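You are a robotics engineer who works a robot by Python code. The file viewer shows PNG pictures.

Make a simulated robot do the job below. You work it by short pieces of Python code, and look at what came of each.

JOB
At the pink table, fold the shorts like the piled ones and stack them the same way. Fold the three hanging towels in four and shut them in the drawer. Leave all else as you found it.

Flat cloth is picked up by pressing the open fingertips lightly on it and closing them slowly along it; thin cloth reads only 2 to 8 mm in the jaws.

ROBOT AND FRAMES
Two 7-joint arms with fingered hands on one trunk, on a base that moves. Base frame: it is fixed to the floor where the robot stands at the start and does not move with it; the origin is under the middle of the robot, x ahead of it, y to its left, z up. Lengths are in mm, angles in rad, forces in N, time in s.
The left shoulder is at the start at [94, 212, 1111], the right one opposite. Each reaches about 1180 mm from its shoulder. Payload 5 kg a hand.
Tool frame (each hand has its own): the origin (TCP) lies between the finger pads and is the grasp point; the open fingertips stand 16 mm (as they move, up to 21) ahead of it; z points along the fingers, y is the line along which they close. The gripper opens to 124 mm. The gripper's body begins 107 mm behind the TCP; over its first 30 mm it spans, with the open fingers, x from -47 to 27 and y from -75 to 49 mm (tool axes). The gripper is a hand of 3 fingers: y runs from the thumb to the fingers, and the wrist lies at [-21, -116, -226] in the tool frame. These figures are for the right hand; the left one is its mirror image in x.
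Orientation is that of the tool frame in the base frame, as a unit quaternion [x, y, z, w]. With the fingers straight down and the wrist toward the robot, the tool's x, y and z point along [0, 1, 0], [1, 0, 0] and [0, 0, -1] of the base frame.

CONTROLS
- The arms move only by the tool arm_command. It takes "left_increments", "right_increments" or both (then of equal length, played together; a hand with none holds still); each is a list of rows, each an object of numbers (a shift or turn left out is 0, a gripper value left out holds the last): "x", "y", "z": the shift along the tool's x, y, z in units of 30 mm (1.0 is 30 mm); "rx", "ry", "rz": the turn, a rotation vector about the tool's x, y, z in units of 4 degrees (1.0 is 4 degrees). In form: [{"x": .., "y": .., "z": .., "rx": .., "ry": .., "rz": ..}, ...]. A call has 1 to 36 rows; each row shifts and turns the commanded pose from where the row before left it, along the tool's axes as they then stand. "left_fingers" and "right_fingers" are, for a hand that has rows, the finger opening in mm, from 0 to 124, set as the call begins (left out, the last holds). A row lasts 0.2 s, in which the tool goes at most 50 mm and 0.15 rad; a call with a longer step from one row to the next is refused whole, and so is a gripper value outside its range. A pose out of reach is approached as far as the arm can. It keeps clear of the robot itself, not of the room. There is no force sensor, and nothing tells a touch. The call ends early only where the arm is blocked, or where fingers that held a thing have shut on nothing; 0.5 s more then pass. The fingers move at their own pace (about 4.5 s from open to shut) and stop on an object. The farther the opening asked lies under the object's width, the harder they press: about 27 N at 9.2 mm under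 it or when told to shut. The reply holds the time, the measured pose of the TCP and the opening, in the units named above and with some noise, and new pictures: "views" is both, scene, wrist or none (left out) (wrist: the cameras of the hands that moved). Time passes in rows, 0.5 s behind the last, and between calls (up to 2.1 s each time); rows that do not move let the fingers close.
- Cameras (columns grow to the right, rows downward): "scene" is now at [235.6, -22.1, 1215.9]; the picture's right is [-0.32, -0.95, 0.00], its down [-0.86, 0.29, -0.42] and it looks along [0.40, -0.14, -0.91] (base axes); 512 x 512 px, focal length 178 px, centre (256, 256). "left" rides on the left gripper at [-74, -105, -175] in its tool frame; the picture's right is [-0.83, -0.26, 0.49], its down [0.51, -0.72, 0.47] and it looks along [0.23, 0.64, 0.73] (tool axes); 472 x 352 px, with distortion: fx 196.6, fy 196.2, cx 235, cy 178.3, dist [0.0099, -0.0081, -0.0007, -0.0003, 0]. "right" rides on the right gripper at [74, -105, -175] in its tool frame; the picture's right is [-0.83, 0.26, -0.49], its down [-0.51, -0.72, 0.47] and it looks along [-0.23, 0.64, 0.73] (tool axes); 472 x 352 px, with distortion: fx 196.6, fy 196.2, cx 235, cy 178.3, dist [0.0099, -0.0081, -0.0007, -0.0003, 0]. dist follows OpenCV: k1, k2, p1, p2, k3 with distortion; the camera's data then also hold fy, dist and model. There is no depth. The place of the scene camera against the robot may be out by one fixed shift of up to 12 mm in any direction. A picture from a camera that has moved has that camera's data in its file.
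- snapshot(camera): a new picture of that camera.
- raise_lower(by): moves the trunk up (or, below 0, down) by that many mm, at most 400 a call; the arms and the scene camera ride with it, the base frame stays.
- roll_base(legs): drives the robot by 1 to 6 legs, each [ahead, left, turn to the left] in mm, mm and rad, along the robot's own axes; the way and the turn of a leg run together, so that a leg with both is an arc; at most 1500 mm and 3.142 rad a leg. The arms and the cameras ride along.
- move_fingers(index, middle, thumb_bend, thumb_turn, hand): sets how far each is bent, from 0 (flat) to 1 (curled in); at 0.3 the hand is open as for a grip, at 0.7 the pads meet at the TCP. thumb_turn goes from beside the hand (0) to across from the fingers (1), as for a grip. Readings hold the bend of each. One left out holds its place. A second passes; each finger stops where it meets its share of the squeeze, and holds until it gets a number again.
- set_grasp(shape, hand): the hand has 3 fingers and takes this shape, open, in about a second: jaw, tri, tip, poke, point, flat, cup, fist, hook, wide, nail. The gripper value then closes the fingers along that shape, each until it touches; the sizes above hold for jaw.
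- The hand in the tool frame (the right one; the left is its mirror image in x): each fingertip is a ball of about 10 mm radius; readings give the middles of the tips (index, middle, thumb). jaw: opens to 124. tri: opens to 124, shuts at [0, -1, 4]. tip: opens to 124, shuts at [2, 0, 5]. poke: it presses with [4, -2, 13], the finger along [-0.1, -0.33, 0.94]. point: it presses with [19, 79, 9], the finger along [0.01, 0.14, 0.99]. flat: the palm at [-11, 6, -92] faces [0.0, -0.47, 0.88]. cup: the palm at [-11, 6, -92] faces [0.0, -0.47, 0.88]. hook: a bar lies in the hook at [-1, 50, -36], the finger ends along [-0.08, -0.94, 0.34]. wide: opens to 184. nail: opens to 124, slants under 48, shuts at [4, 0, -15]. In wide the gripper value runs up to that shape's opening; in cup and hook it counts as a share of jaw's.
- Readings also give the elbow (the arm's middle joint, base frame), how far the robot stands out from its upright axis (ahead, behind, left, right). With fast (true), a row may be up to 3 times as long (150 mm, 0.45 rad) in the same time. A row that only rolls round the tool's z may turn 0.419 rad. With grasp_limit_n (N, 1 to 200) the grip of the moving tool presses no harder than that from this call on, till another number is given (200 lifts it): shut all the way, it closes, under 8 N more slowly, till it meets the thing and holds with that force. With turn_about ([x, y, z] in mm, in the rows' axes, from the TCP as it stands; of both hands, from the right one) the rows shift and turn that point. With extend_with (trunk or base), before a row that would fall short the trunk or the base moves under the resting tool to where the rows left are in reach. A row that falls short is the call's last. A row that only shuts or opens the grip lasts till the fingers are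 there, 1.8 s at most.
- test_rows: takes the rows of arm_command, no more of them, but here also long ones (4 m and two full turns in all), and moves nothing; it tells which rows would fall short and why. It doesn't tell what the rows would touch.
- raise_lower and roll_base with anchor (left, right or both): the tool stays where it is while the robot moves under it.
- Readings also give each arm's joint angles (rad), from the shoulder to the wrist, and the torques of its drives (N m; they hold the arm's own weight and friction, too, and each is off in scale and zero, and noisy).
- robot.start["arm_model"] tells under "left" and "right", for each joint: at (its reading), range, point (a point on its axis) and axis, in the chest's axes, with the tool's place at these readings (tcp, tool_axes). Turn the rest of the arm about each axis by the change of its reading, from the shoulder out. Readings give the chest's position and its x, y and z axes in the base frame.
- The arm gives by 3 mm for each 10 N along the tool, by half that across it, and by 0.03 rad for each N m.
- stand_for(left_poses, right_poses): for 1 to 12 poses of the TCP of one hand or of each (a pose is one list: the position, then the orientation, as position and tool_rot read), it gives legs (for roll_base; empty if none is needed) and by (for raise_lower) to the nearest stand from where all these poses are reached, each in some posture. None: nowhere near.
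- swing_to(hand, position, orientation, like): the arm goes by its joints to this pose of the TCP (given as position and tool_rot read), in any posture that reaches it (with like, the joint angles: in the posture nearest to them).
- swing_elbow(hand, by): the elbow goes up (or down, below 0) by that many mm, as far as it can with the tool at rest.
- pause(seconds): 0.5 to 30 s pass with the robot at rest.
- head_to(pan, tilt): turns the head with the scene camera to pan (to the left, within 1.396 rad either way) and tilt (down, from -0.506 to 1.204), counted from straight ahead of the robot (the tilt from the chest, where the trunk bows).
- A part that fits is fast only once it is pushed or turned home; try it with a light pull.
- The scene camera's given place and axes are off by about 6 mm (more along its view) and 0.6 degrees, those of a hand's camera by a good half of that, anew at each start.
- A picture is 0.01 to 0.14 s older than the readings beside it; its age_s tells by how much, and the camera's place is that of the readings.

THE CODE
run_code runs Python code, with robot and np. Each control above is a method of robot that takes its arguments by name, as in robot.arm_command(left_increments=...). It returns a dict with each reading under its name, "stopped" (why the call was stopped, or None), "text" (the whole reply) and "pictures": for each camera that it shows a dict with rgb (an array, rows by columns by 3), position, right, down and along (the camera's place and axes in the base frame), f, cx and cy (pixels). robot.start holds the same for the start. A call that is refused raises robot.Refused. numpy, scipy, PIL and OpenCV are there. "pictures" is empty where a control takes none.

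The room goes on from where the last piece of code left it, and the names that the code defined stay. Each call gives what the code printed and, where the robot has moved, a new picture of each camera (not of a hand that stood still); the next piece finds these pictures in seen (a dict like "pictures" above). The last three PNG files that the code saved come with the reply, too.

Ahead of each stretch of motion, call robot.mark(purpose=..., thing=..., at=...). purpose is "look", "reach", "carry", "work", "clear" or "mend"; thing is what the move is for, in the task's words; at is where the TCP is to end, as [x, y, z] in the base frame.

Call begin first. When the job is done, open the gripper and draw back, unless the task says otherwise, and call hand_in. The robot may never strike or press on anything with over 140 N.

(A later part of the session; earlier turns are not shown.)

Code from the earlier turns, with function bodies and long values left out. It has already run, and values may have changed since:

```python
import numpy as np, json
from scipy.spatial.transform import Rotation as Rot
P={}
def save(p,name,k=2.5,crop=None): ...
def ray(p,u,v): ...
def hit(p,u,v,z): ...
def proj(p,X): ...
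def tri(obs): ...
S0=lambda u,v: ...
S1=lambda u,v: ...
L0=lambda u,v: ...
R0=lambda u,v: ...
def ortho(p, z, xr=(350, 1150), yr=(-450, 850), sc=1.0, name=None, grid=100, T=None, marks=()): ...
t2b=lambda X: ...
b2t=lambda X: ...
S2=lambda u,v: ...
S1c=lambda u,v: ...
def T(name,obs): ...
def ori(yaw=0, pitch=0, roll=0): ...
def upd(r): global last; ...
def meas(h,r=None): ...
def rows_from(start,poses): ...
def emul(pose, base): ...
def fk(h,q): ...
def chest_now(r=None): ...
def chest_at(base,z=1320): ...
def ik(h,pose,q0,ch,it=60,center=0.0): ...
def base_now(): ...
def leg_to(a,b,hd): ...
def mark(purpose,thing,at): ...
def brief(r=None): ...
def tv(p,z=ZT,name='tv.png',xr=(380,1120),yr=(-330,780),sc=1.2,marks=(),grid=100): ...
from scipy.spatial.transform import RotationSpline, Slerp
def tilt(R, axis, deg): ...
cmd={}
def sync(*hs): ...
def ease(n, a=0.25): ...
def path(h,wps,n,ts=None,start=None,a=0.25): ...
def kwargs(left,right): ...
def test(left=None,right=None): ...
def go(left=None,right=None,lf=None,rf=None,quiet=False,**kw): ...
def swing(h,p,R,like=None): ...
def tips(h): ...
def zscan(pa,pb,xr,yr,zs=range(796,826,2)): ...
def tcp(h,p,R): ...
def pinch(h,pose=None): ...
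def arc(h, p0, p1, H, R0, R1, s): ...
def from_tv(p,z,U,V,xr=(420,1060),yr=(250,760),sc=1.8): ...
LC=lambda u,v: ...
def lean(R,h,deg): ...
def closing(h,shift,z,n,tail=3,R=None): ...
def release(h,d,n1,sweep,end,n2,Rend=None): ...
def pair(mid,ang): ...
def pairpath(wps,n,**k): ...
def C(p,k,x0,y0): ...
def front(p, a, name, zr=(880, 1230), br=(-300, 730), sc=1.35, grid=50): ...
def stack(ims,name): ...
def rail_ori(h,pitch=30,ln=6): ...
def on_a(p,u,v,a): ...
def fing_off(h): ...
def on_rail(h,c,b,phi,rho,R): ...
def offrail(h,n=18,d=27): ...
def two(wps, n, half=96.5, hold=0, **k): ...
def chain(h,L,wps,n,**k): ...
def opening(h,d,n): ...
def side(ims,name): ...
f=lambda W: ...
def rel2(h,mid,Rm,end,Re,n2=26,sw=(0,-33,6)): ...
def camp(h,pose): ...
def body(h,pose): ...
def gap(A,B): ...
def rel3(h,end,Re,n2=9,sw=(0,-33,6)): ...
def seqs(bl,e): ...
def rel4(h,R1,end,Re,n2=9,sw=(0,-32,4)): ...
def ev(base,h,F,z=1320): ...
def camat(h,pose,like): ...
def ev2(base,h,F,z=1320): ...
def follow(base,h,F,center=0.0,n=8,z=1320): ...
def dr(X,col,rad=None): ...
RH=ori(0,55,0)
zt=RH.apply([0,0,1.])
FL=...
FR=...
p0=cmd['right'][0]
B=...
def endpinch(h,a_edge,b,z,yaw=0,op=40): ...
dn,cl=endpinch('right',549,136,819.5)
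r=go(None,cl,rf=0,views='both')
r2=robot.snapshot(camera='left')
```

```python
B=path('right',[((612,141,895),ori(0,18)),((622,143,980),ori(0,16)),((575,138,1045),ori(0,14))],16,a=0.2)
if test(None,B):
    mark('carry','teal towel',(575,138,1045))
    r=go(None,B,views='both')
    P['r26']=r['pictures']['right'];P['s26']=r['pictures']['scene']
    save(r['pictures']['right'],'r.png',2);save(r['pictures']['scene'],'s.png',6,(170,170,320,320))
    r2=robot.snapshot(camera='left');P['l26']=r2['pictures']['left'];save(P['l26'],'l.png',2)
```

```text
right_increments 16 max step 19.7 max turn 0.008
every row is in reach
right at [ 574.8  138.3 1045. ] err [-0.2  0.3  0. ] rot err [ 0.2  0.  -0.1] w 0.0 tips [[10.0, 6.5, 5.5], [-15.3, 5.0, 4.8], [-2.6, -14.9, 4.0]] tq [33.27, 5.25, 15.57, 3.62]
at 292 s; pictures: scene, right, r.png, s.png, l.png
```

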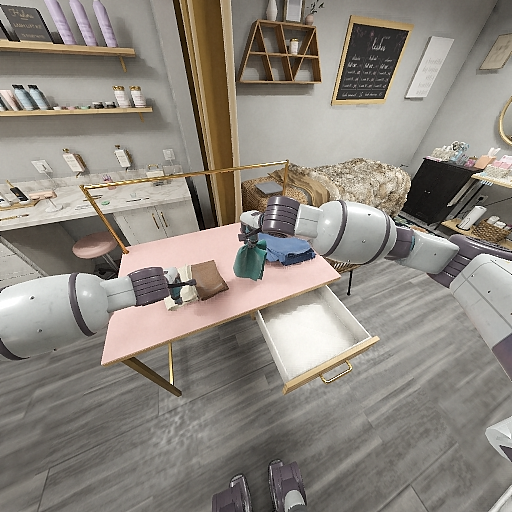

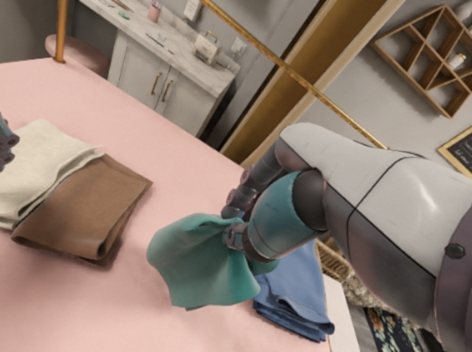

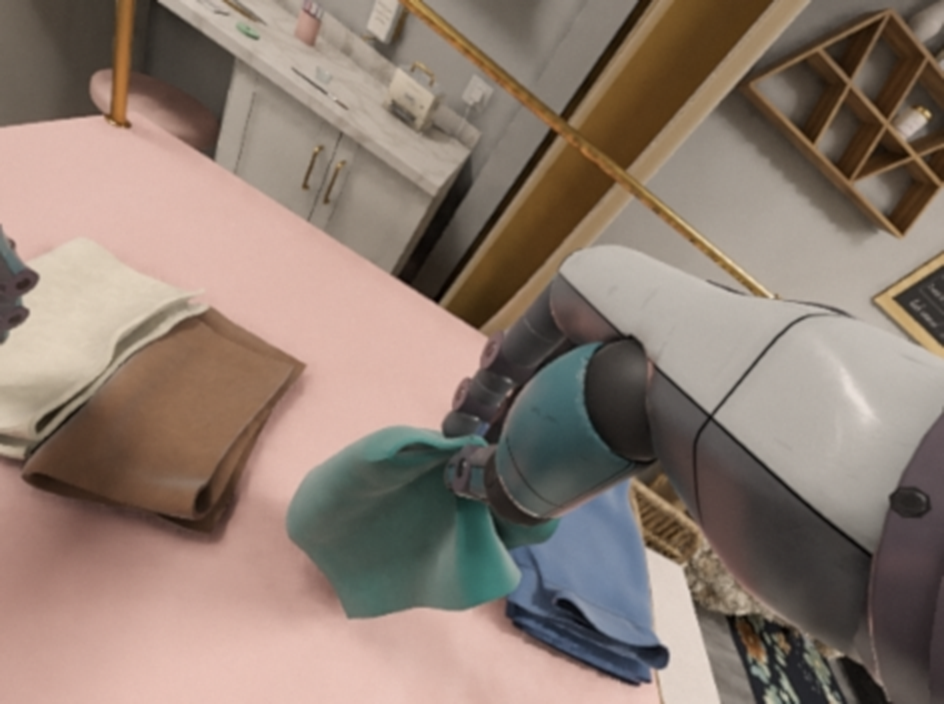

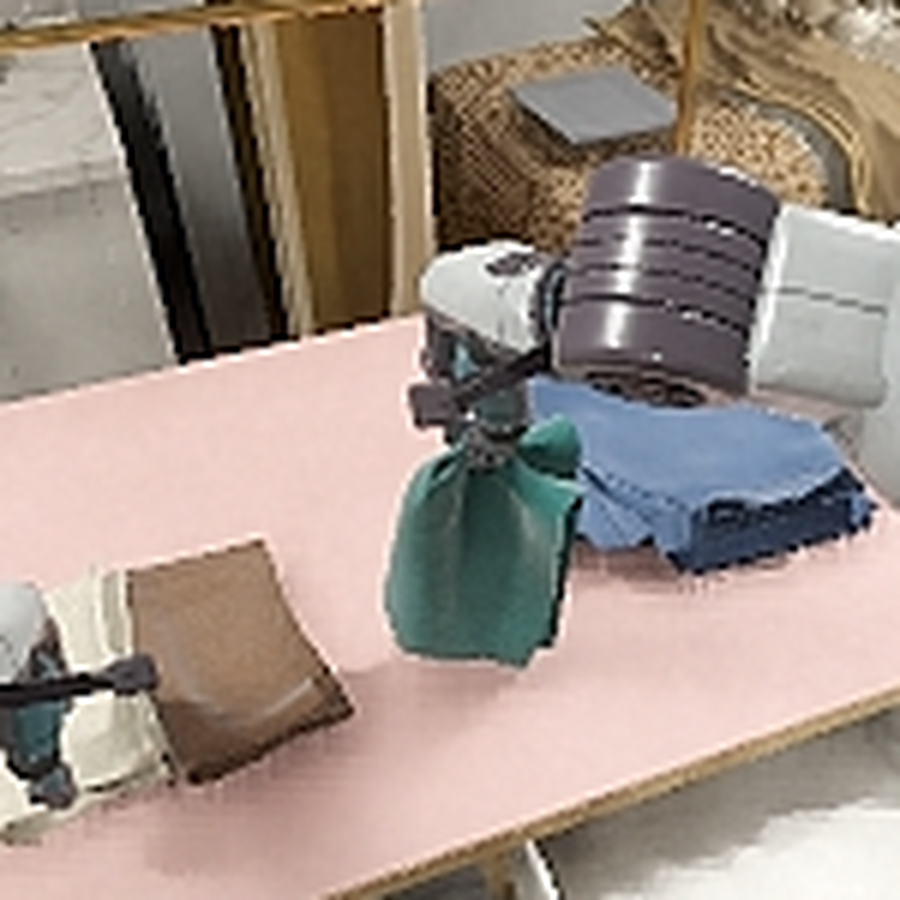

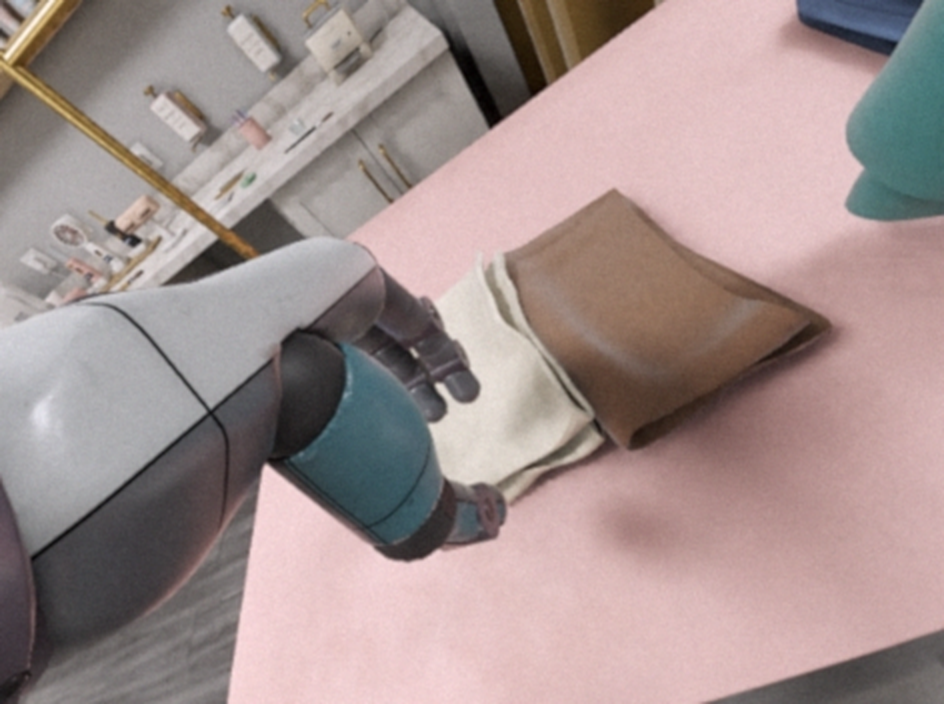

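```python
bd=-124
B=path('right',[((535,10,1045),ori(0,14)),((540,bd+8,1022),ori(0,16)),((470,bd,952),ori(0,20)),((400,bd,898),ori(0,20)),((345,bd,838),ori(0,14))],28,a=0.15)
if test(None,B):
    mark('carry','teal towel',(345,bd,838))
    r=go(None,B,views='both')
    P['r27']=r['pictures']['right'];P['s27']=r['pictures']['scene']
    save(r['pictures']['right'],'r.png',2);save(r['pictures']['scene'],'s.png',6,(240,230,390,390))
```

```text
right_increments 28 max step 27.5 max turn 0.029
every row is in reach
right at [ 345.1 -123.8  837.9] err [ 0.1  0.2 -0.1] rot err [-0.1 -0.1  0.2] w 0.0 tips [[10.0, 6.5, 5.5], [-15.3, 5.0, 4.8], [-2.6, -14.9, 4.0]] tq [13.68, 27.66, 12.09, 5.23]
at 300 s; pictures: scene, right, r.png, s.png
```

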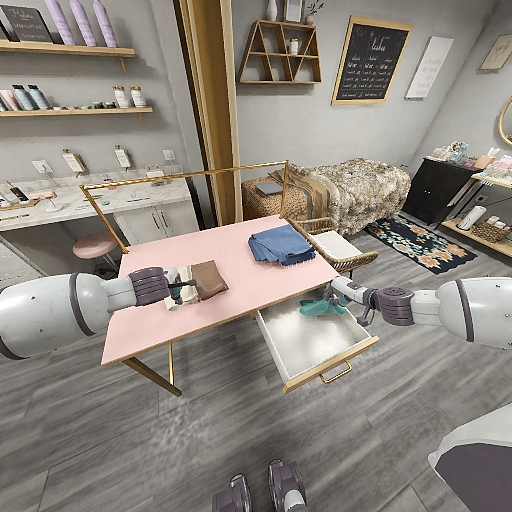

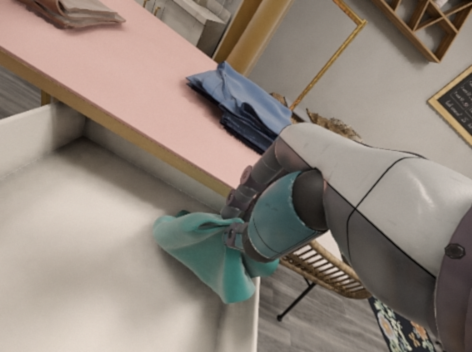

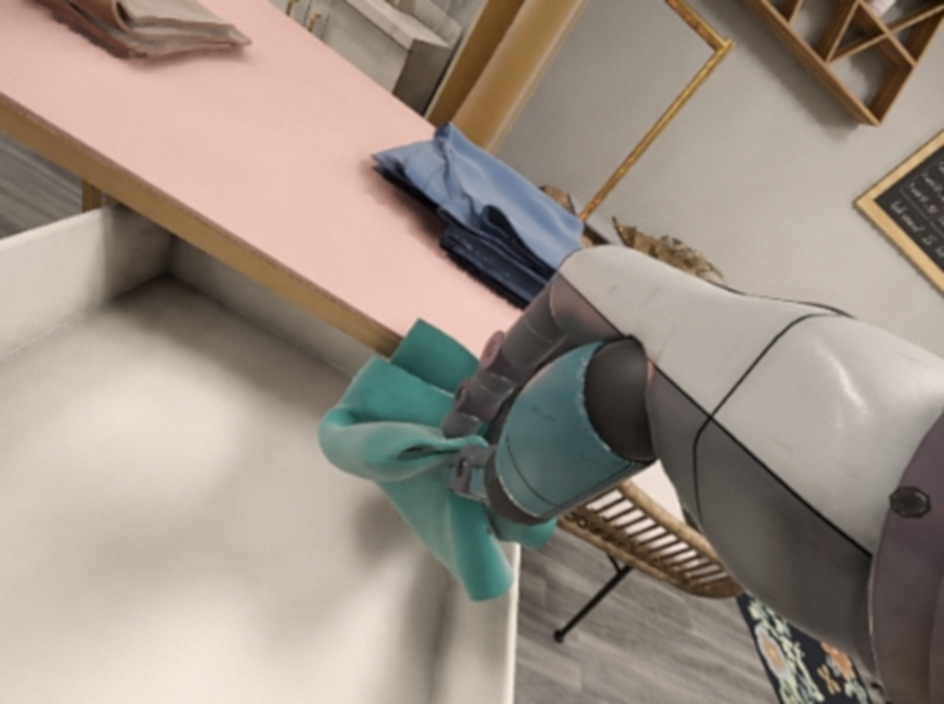

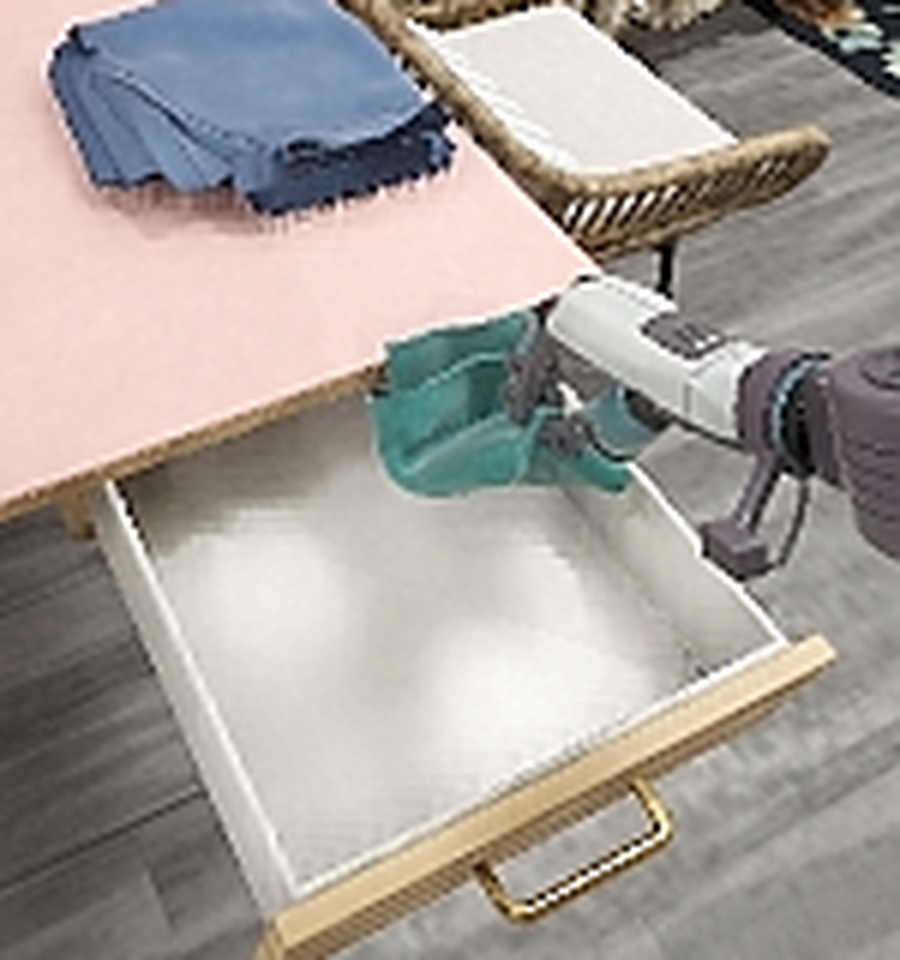

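```python
P['r28']=robot.snapshot(camera='right')['pictures']['right'];P['s28']=robot.snapshot(camera='scene')['pictures']['scene']
save(P['r28'],'r.png',5,(120,160,320,330));save(P['s28'],'s.png',10,(280,270,370,350))
cr=C(P['r27'],2,0,0)
print('back-left floor corner',[b2t(hit(*cr(168,272),z)).round() for z in (650,660,670)])
print('left floor line',[b2t(hit(*cr(10,360),z)).round() for z in (650,660,670)])
print('right floor line',[b2t(hit(*cr(435,690),z)).round() for z in (650,660,670)])
print('left top',[b2t(hit(*cr(2,242),z)).round() for z in (745,755,765)])
print('right top',[b2t(hit(*cr(508,690),z)).round() for z in (745,755,765)])
print(b2t(P['r28']['position']))
```

```text
back-left floor corner [array([528., 155., 650.]), array([518., 149., 660.]), array([508., 143., 670.])]
left floor line [array([377., 155., 650.]), array([372., 149., 660.]), array([367., 143., 670.])]
right floor line [array([ 287., -222.,  650.]), array([ 284., -216.,  660.]), array([ 282., -211.,  670.])]
left top [array([389., 162., 745.]), array([382., 153., 755.]), array([374., 144., 765.])]
right top [array([ 274., -220.,  745.]), array([ 271., -212.,  755.]), array([ 268., -205.,  765.])]
[201.31 -50.08 982.1 ]
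at 301 s; pictures: r.png, s.png
```

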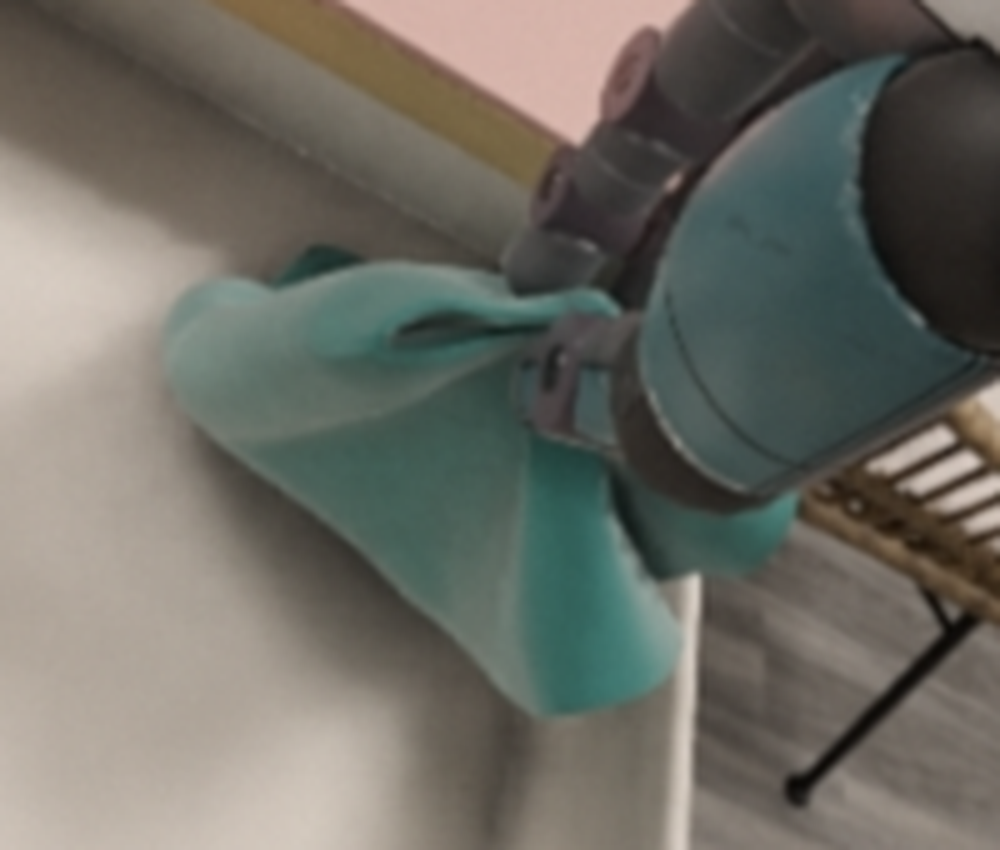

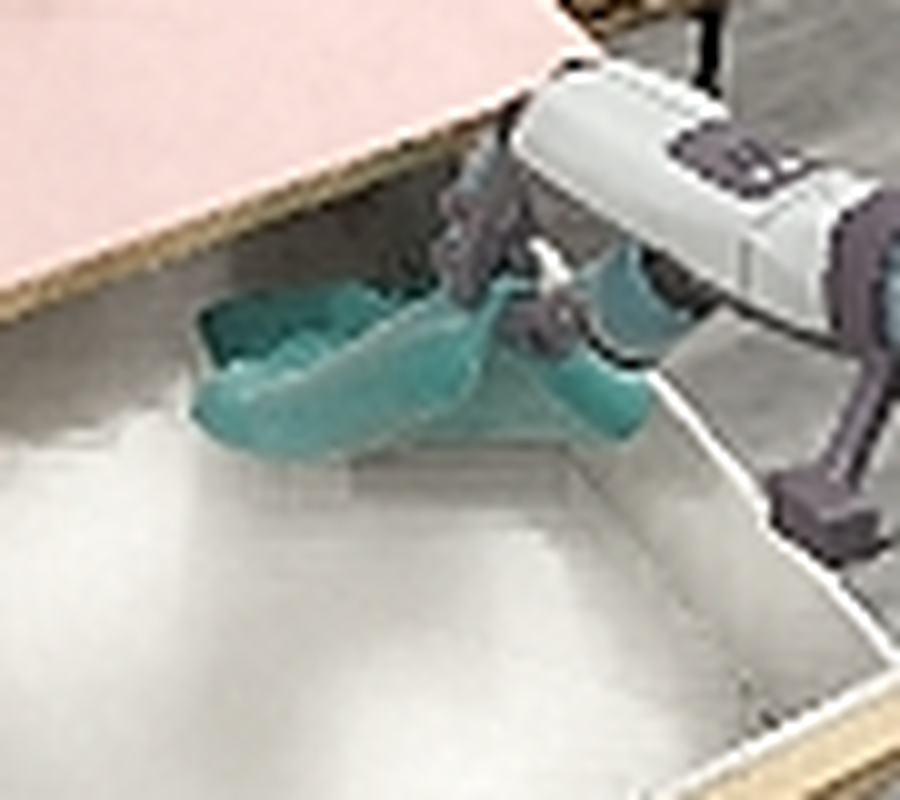

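```python
B=path('right',[((285,bd+2,775),ori(0,4)),((236,bd+3,696),ori(0,-9))],14,a=0.25)
if test(None,B):
    mark('carry','teal towel',(236,bd+3,696))
    r=go(None,B,views='both')
    P['r29']=r['pictures']['right'];P['s29']=r['pictures']['scene']
    save(r['pictures']['right'],'r.png',2);save(r['pictures']['scene'],'s.png',8,(270,270,380,380))
    tv(P['r29'],675,'t3.png',(150,540),(-250,170),2.0,grid=25)
```

```text
right_increments 14 max step 16.8 max turn 0.041
every row is in reach
right at [ 237.3 -119.6  699.9] err [1.3 1.4 3.9] rot err [-0.1 -0.1  0. ] w 0.0 tips [[8.7, 4.9, 5.0], [-15.3, 3.9, 3.1], [-2.6, -14.9, 4.0]] tq [7.86, 25.67, 4.98, 3.2]
at 304 s; pictures: scene, right, r.png, s.png, t3.png
```

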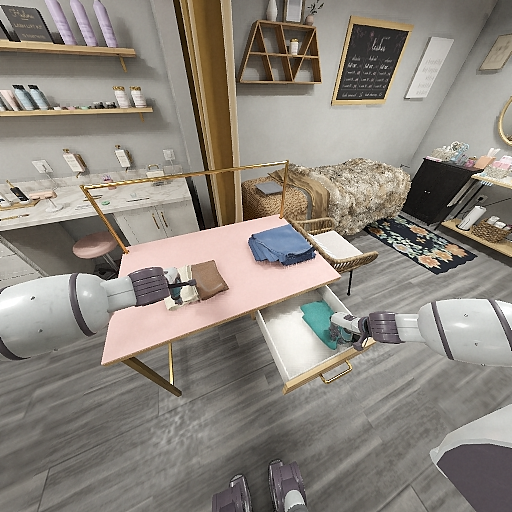

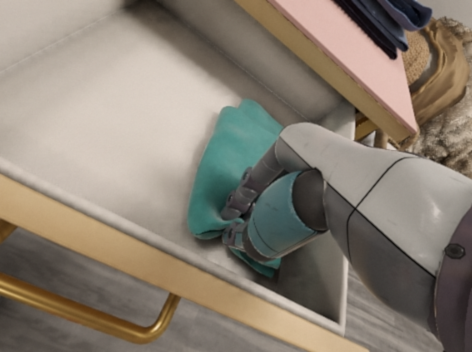

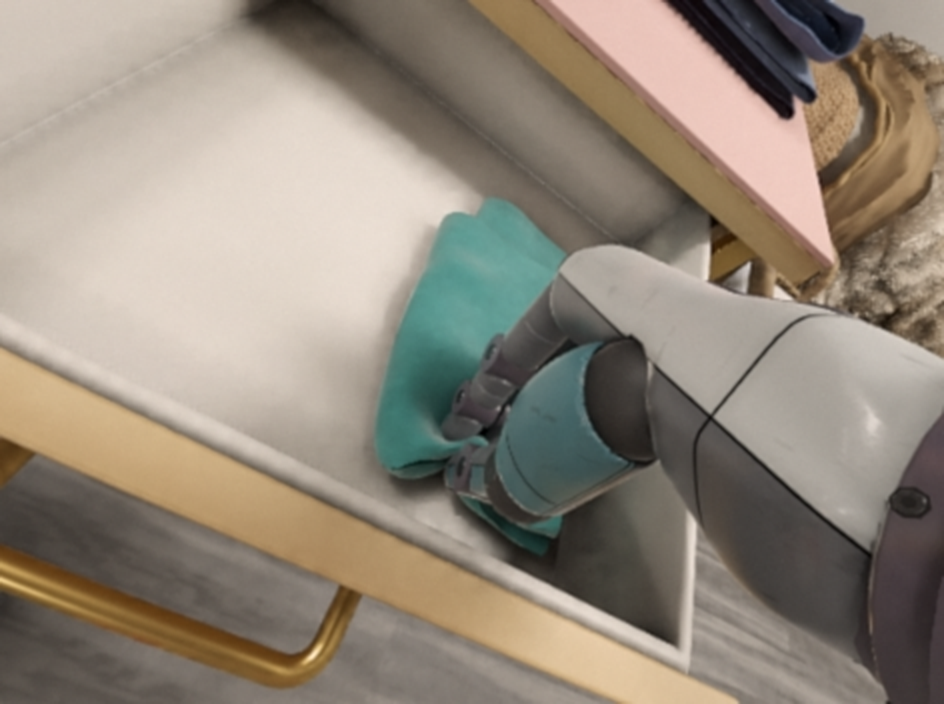

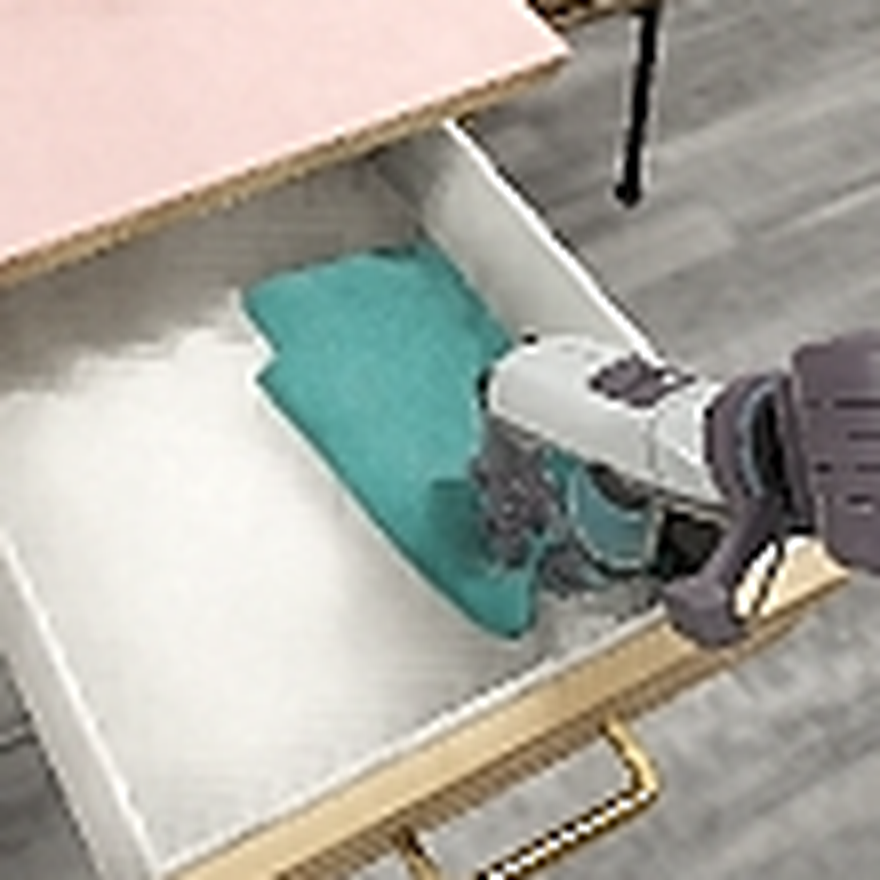

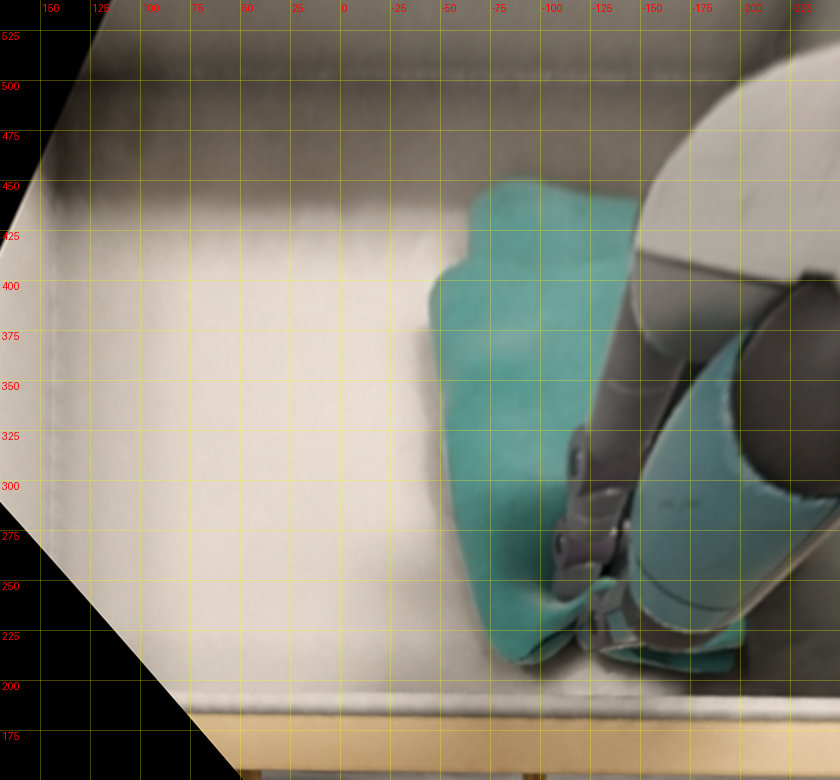

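```python
p0,R0_=cmd['right']
B=[(p0+np.array([-9,0,8.])*i/6,R0_) for i in range(1,7)]
B+=path('right',[((226,bd+3,735),ori(0,-9)),((270,bd-5,830),ori(0,-4)),((400,-150,905),ori(0,5))],14,start=B[-1],a=0.2)
if test(None,B):
    mark('clear','teal towel',(400,-150,905))
    r=go(None,B,rf=26,views='both')
    P['r30']=r['pictures']['right'];P['s30']=r['pictures']['scene']
    save(r['pictures']['right'],'r.png',2.5);save(r['pictures']['scene'],'s.png',7,(240,220,380,380))
    tv(P['s30'],685,'t3.png',(150,540),(-250,170),2.0,grid=25)
```

```text
right_increments 20 max step 27.0 max turn 0.028
every row is in reach
right at [ 400.2 -150.2  904.6] err [ 0.2 -0.2 -0.4] rot err [-0.1  0.1 -0. ] w 26.2 tips [[8.1, 20.8, 5.1], [-16.4, 22.7, 4.8], [0.0, -24.6, 3.1]] tq [16.54, 24.5, 15.1, 2.27]
at 309 s; pictures: scene, right, r.png, s.png, t3.png
```

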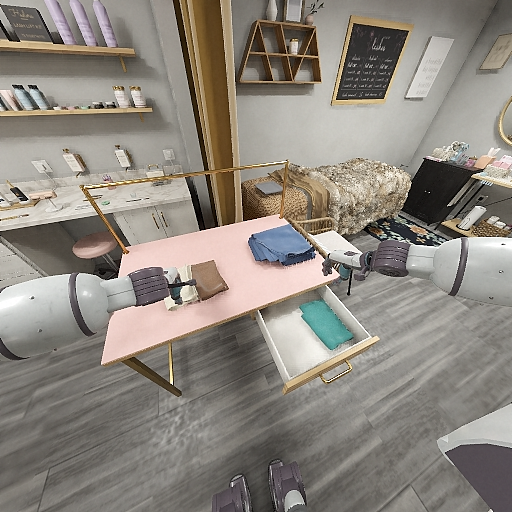

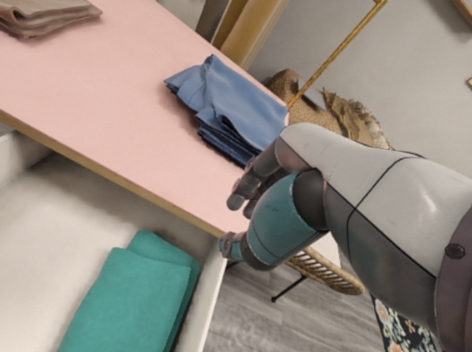

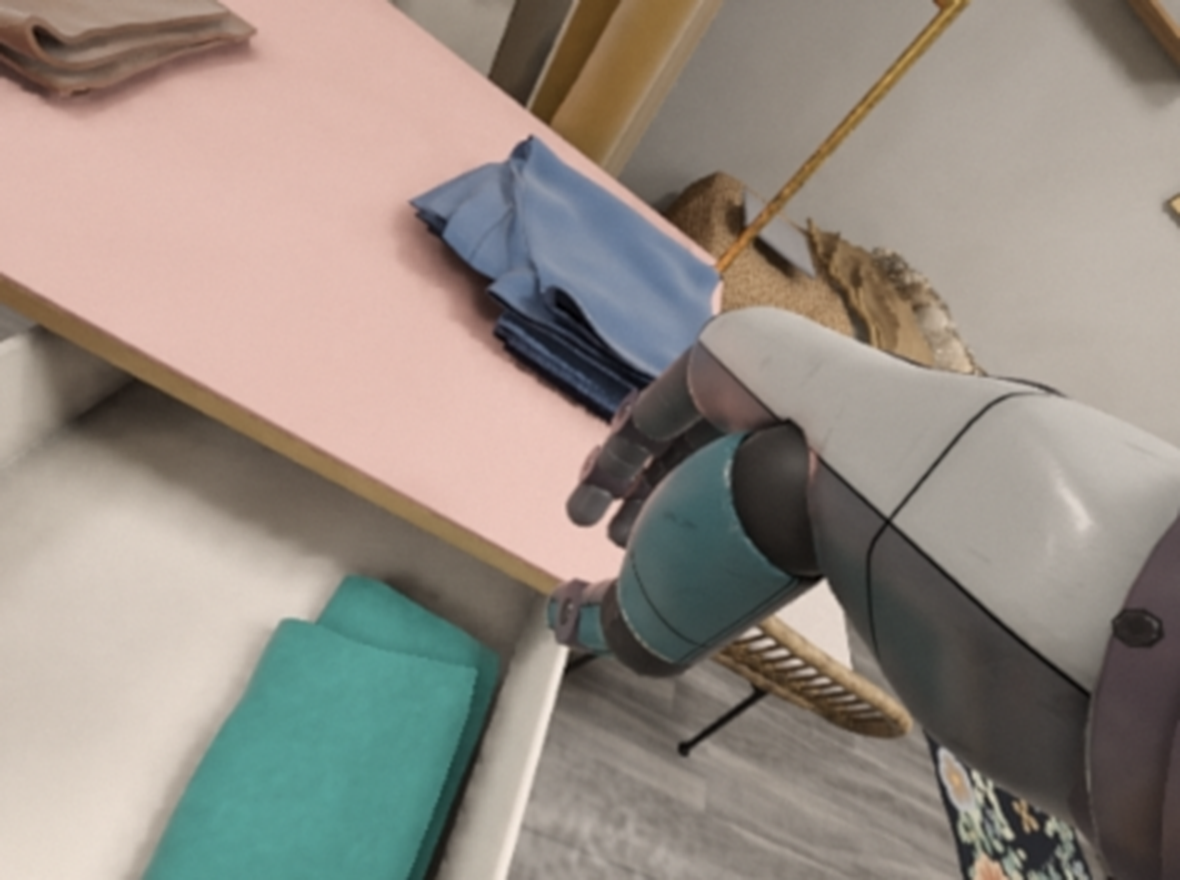

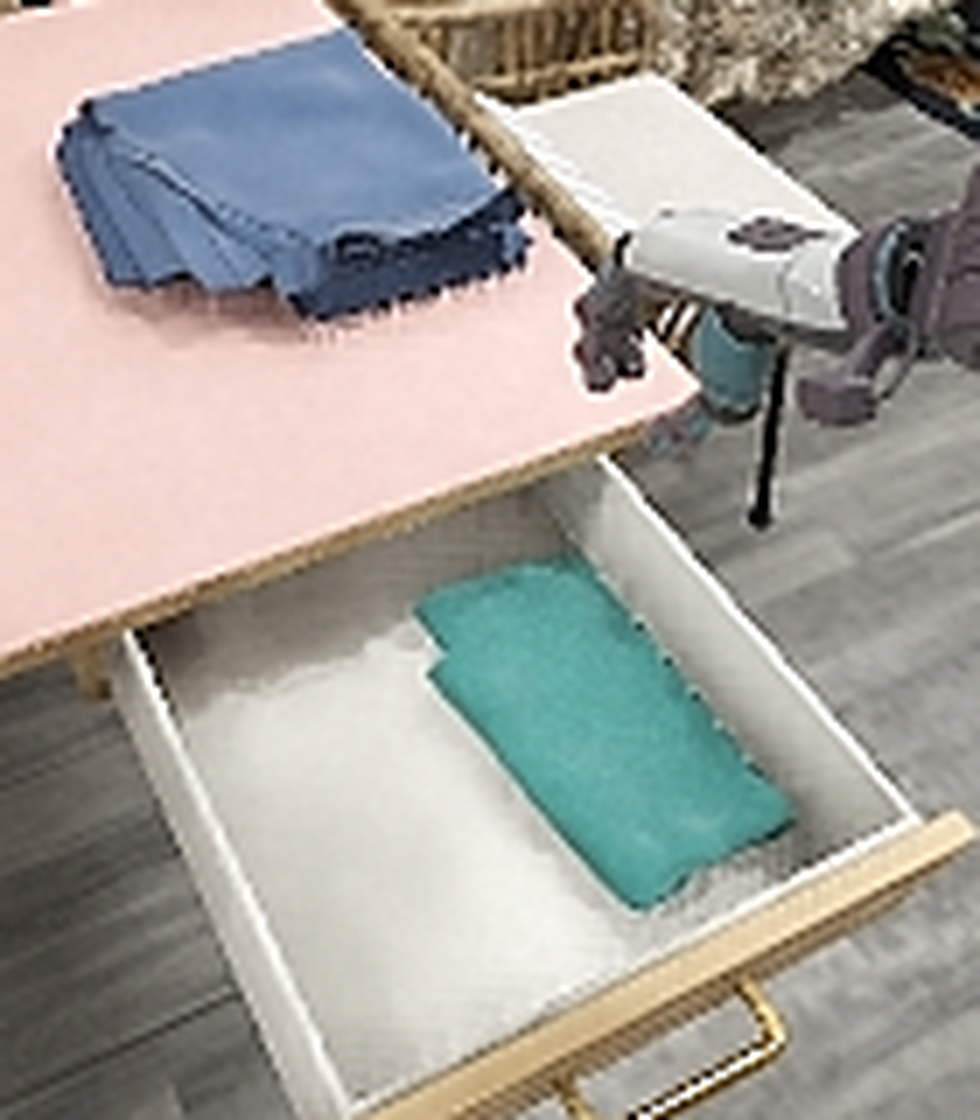

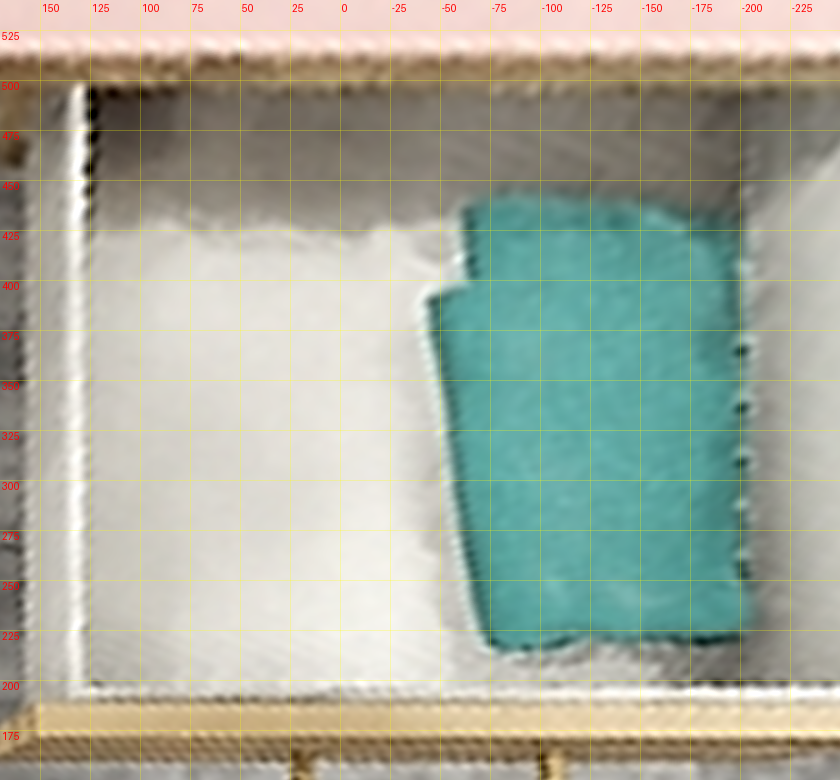

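```python
def endpinch(h,a_edge,b,z,yaw=0,p0_=9,p1_=19,dz=0.5,n=7):
    D=Rot.from_euler('z',yaw,degrees=True);u=D.apply([1,0,0.])
    e=np.array([a_edge,b,z]);R0=ori(yaw,p0_);R1=ori(yaw,p1_)
    p0=e+17*u;p1=e+35*u-[0,0,dz]
    down=path(h,[(p0,R0)],n)
    sl=Slerp([0,1],Rot.concatenate([R0,R1]))
    cl=[(p0+(p1-p0)*i/7,sl(i/7)) for i in range(1,8)];cl+=[cl[-1]]*3
    return down,cl
dn,cl=endpinch('left',561,440,824,yaw=3,p0_=12,p1_=22,dz=1.5)
mark('reach','beige towel',cl[-1][0])
go(dn,None,lf=42)
r=go(cl,None,lf=0,views='both')
save(r['pictures']['left'],'l.png',4,(140,130,340,300));save(r['pictures']['scene'],'s.png',8,(140,240,240,330))
```

```text
left at [577.5 440.9 826.2] err [-0.5  0.   2.2] rot err [-0.1 -0.3 -0.2] w 43.5 tips [[-9.5, 30.5, 4.9], [14.6, 31.2, 4.8], [-0.1, -32.5, 3.1]] tq [27.48, 7.8, 13.55, 5.29]
left at [595.1 441.4 826.8] err [-0.8 -0.5  4.3] rot err [-0.  -0.2 -0.1] w 0.0 tips [[-9.6, 6.4, 5.6], [15.7, 5.5, 5.1], [-1.3, -16.8, 3.6]] tq [25.11, 6.39, 11.68, 5.47]
at 313 s; pictures: scene, left, l.png, s.png
```

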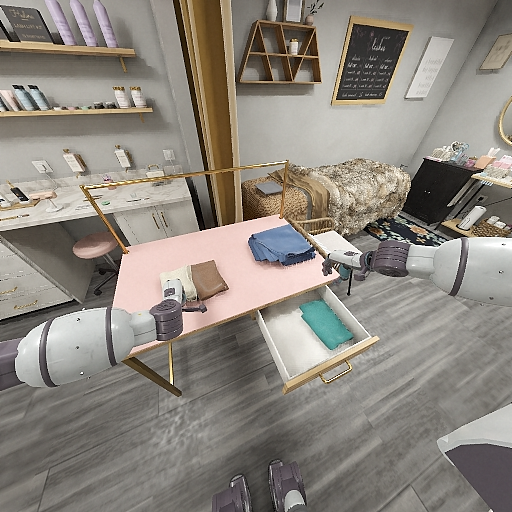

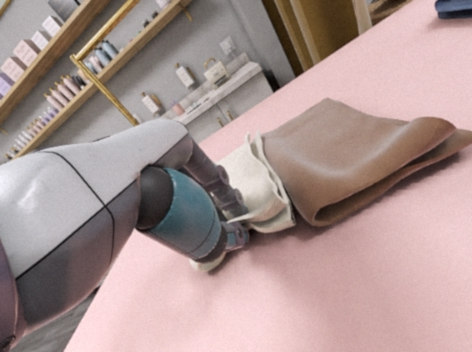

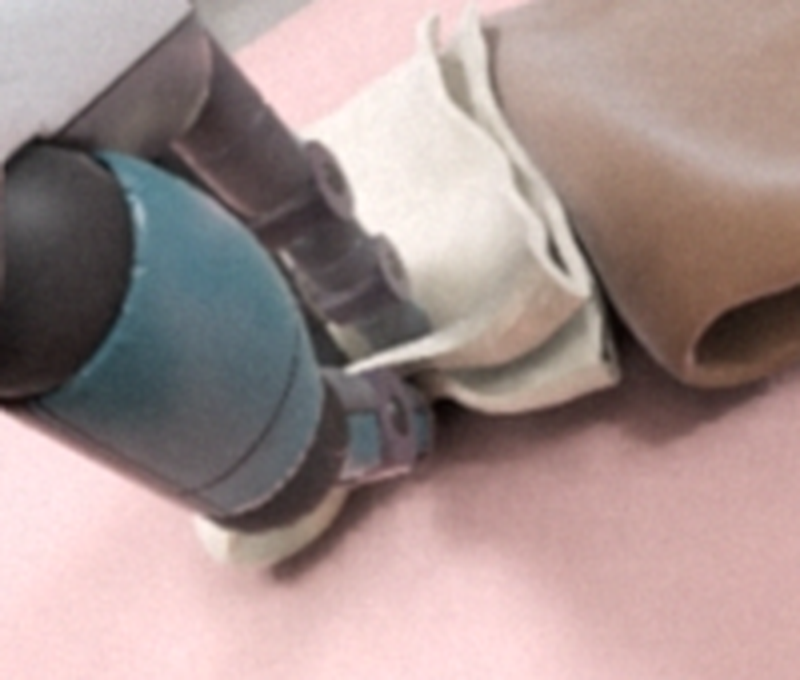

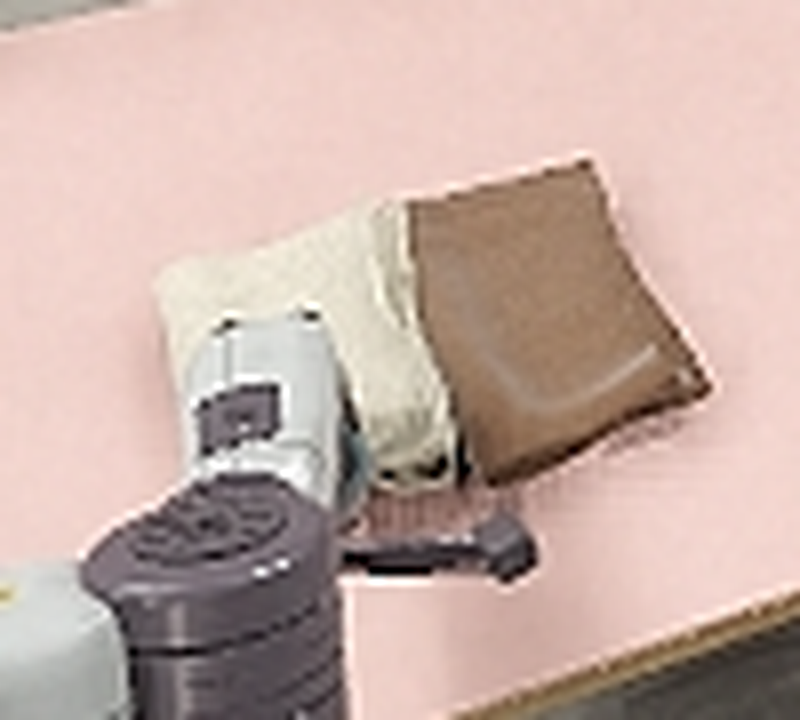

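```python
save(seen['left'],'l0.png',10,(205,185,305,275))
p0,R0_=cmd['left']
A=path('left',[(p0+[6,8,38],ori(3,20))],5,a=0.3)
mark('carry','beige towel',A[-1][0])
r=go(A,None,views='both')
save(r['pictures']['left'],'l.png',5,(160,150,340,320));save(r['pictures']['scene'],'s.png',8,(140,240,240,330))
```

```text
left at [601.9 449.5 861.4] err [-0.1 -0.3  0.9] rot err [ 0.  -0.1 -0.1] w 0.0 tips [[-11.6, 6.0, 5.3], [16.1, 5.1, 4.7], [-1.3, -16.8, 3.6]] tq [29.56, 7.22, 14.89, 5.65]
at 315 s; pictures: scene, left, l0.png, l.png, s.png
```

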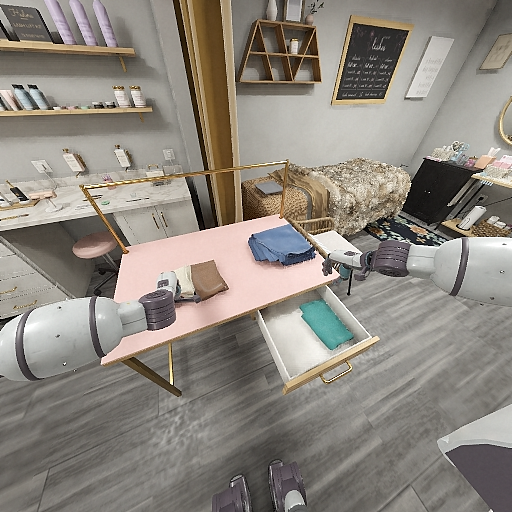

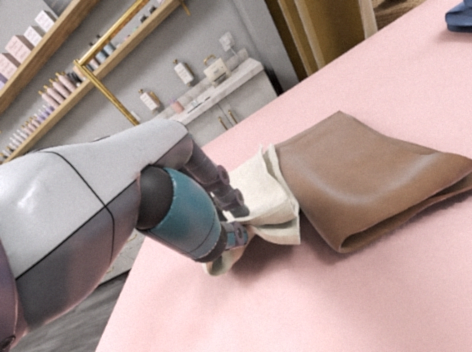

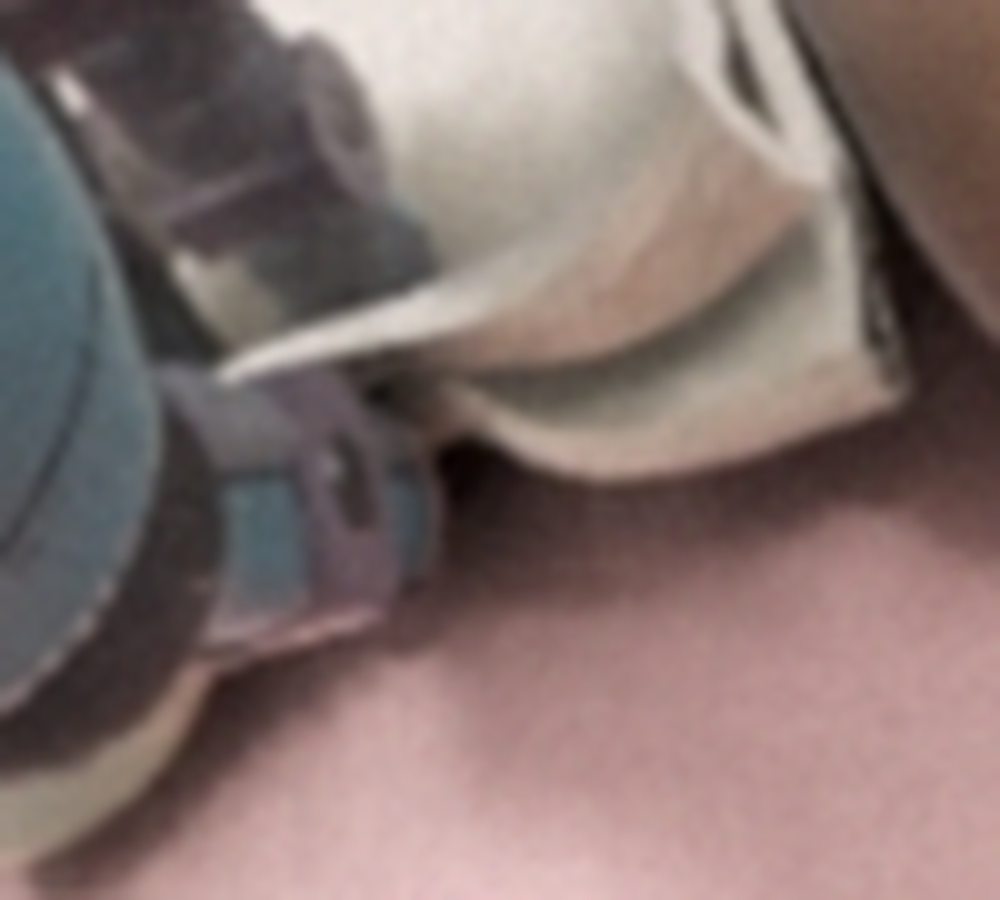

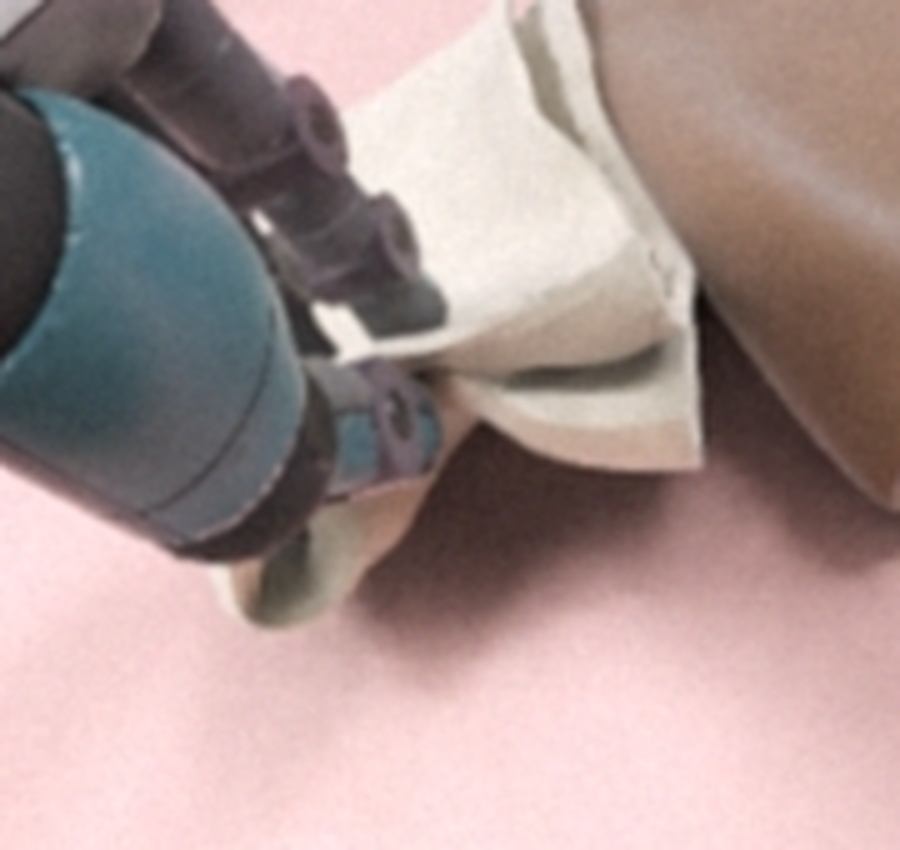

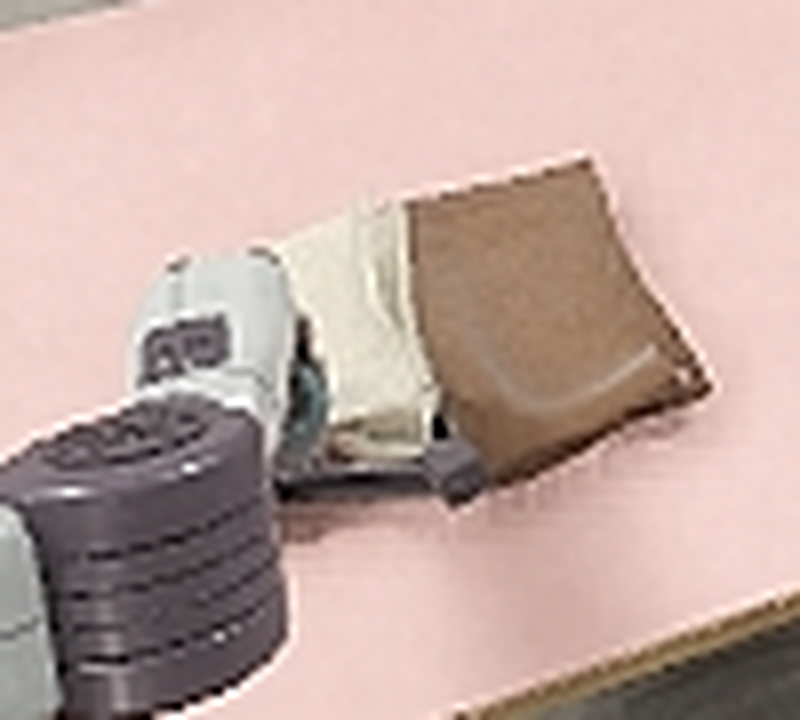

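```python
A=path('left',[((608,462,930),ori(2,18)),((600,464,1000),ori(1,16)),((535,440,1055),ori(0,14))],14,a=0.2)
if test(A,None):
    mark('carry','beige towel',(535,440,1055))
    r=go(A,None,views='both')
    save(r['pictures']['left'],'l.png',2);save(r['pictures']['scene'],'s.png',6,(110,190,260,340))
```

```text
left_increments 14 max step 21.3 max turn 0.011
every row is in reach
left at [ 534.   440.2 1055.3] err [-1.   0.2  0.3] rot err [ 0.1 -0.2 -0.1] w 0.0 tips [[-10.3, 7.1, 5.8], [15.1, 5.7, 4.4], [0.4, -16.3, 3.3]] tq [27.97, 2.43, 15.57, 1.9]
at 318 s; pictures: scene, left, l.png, s.png
```

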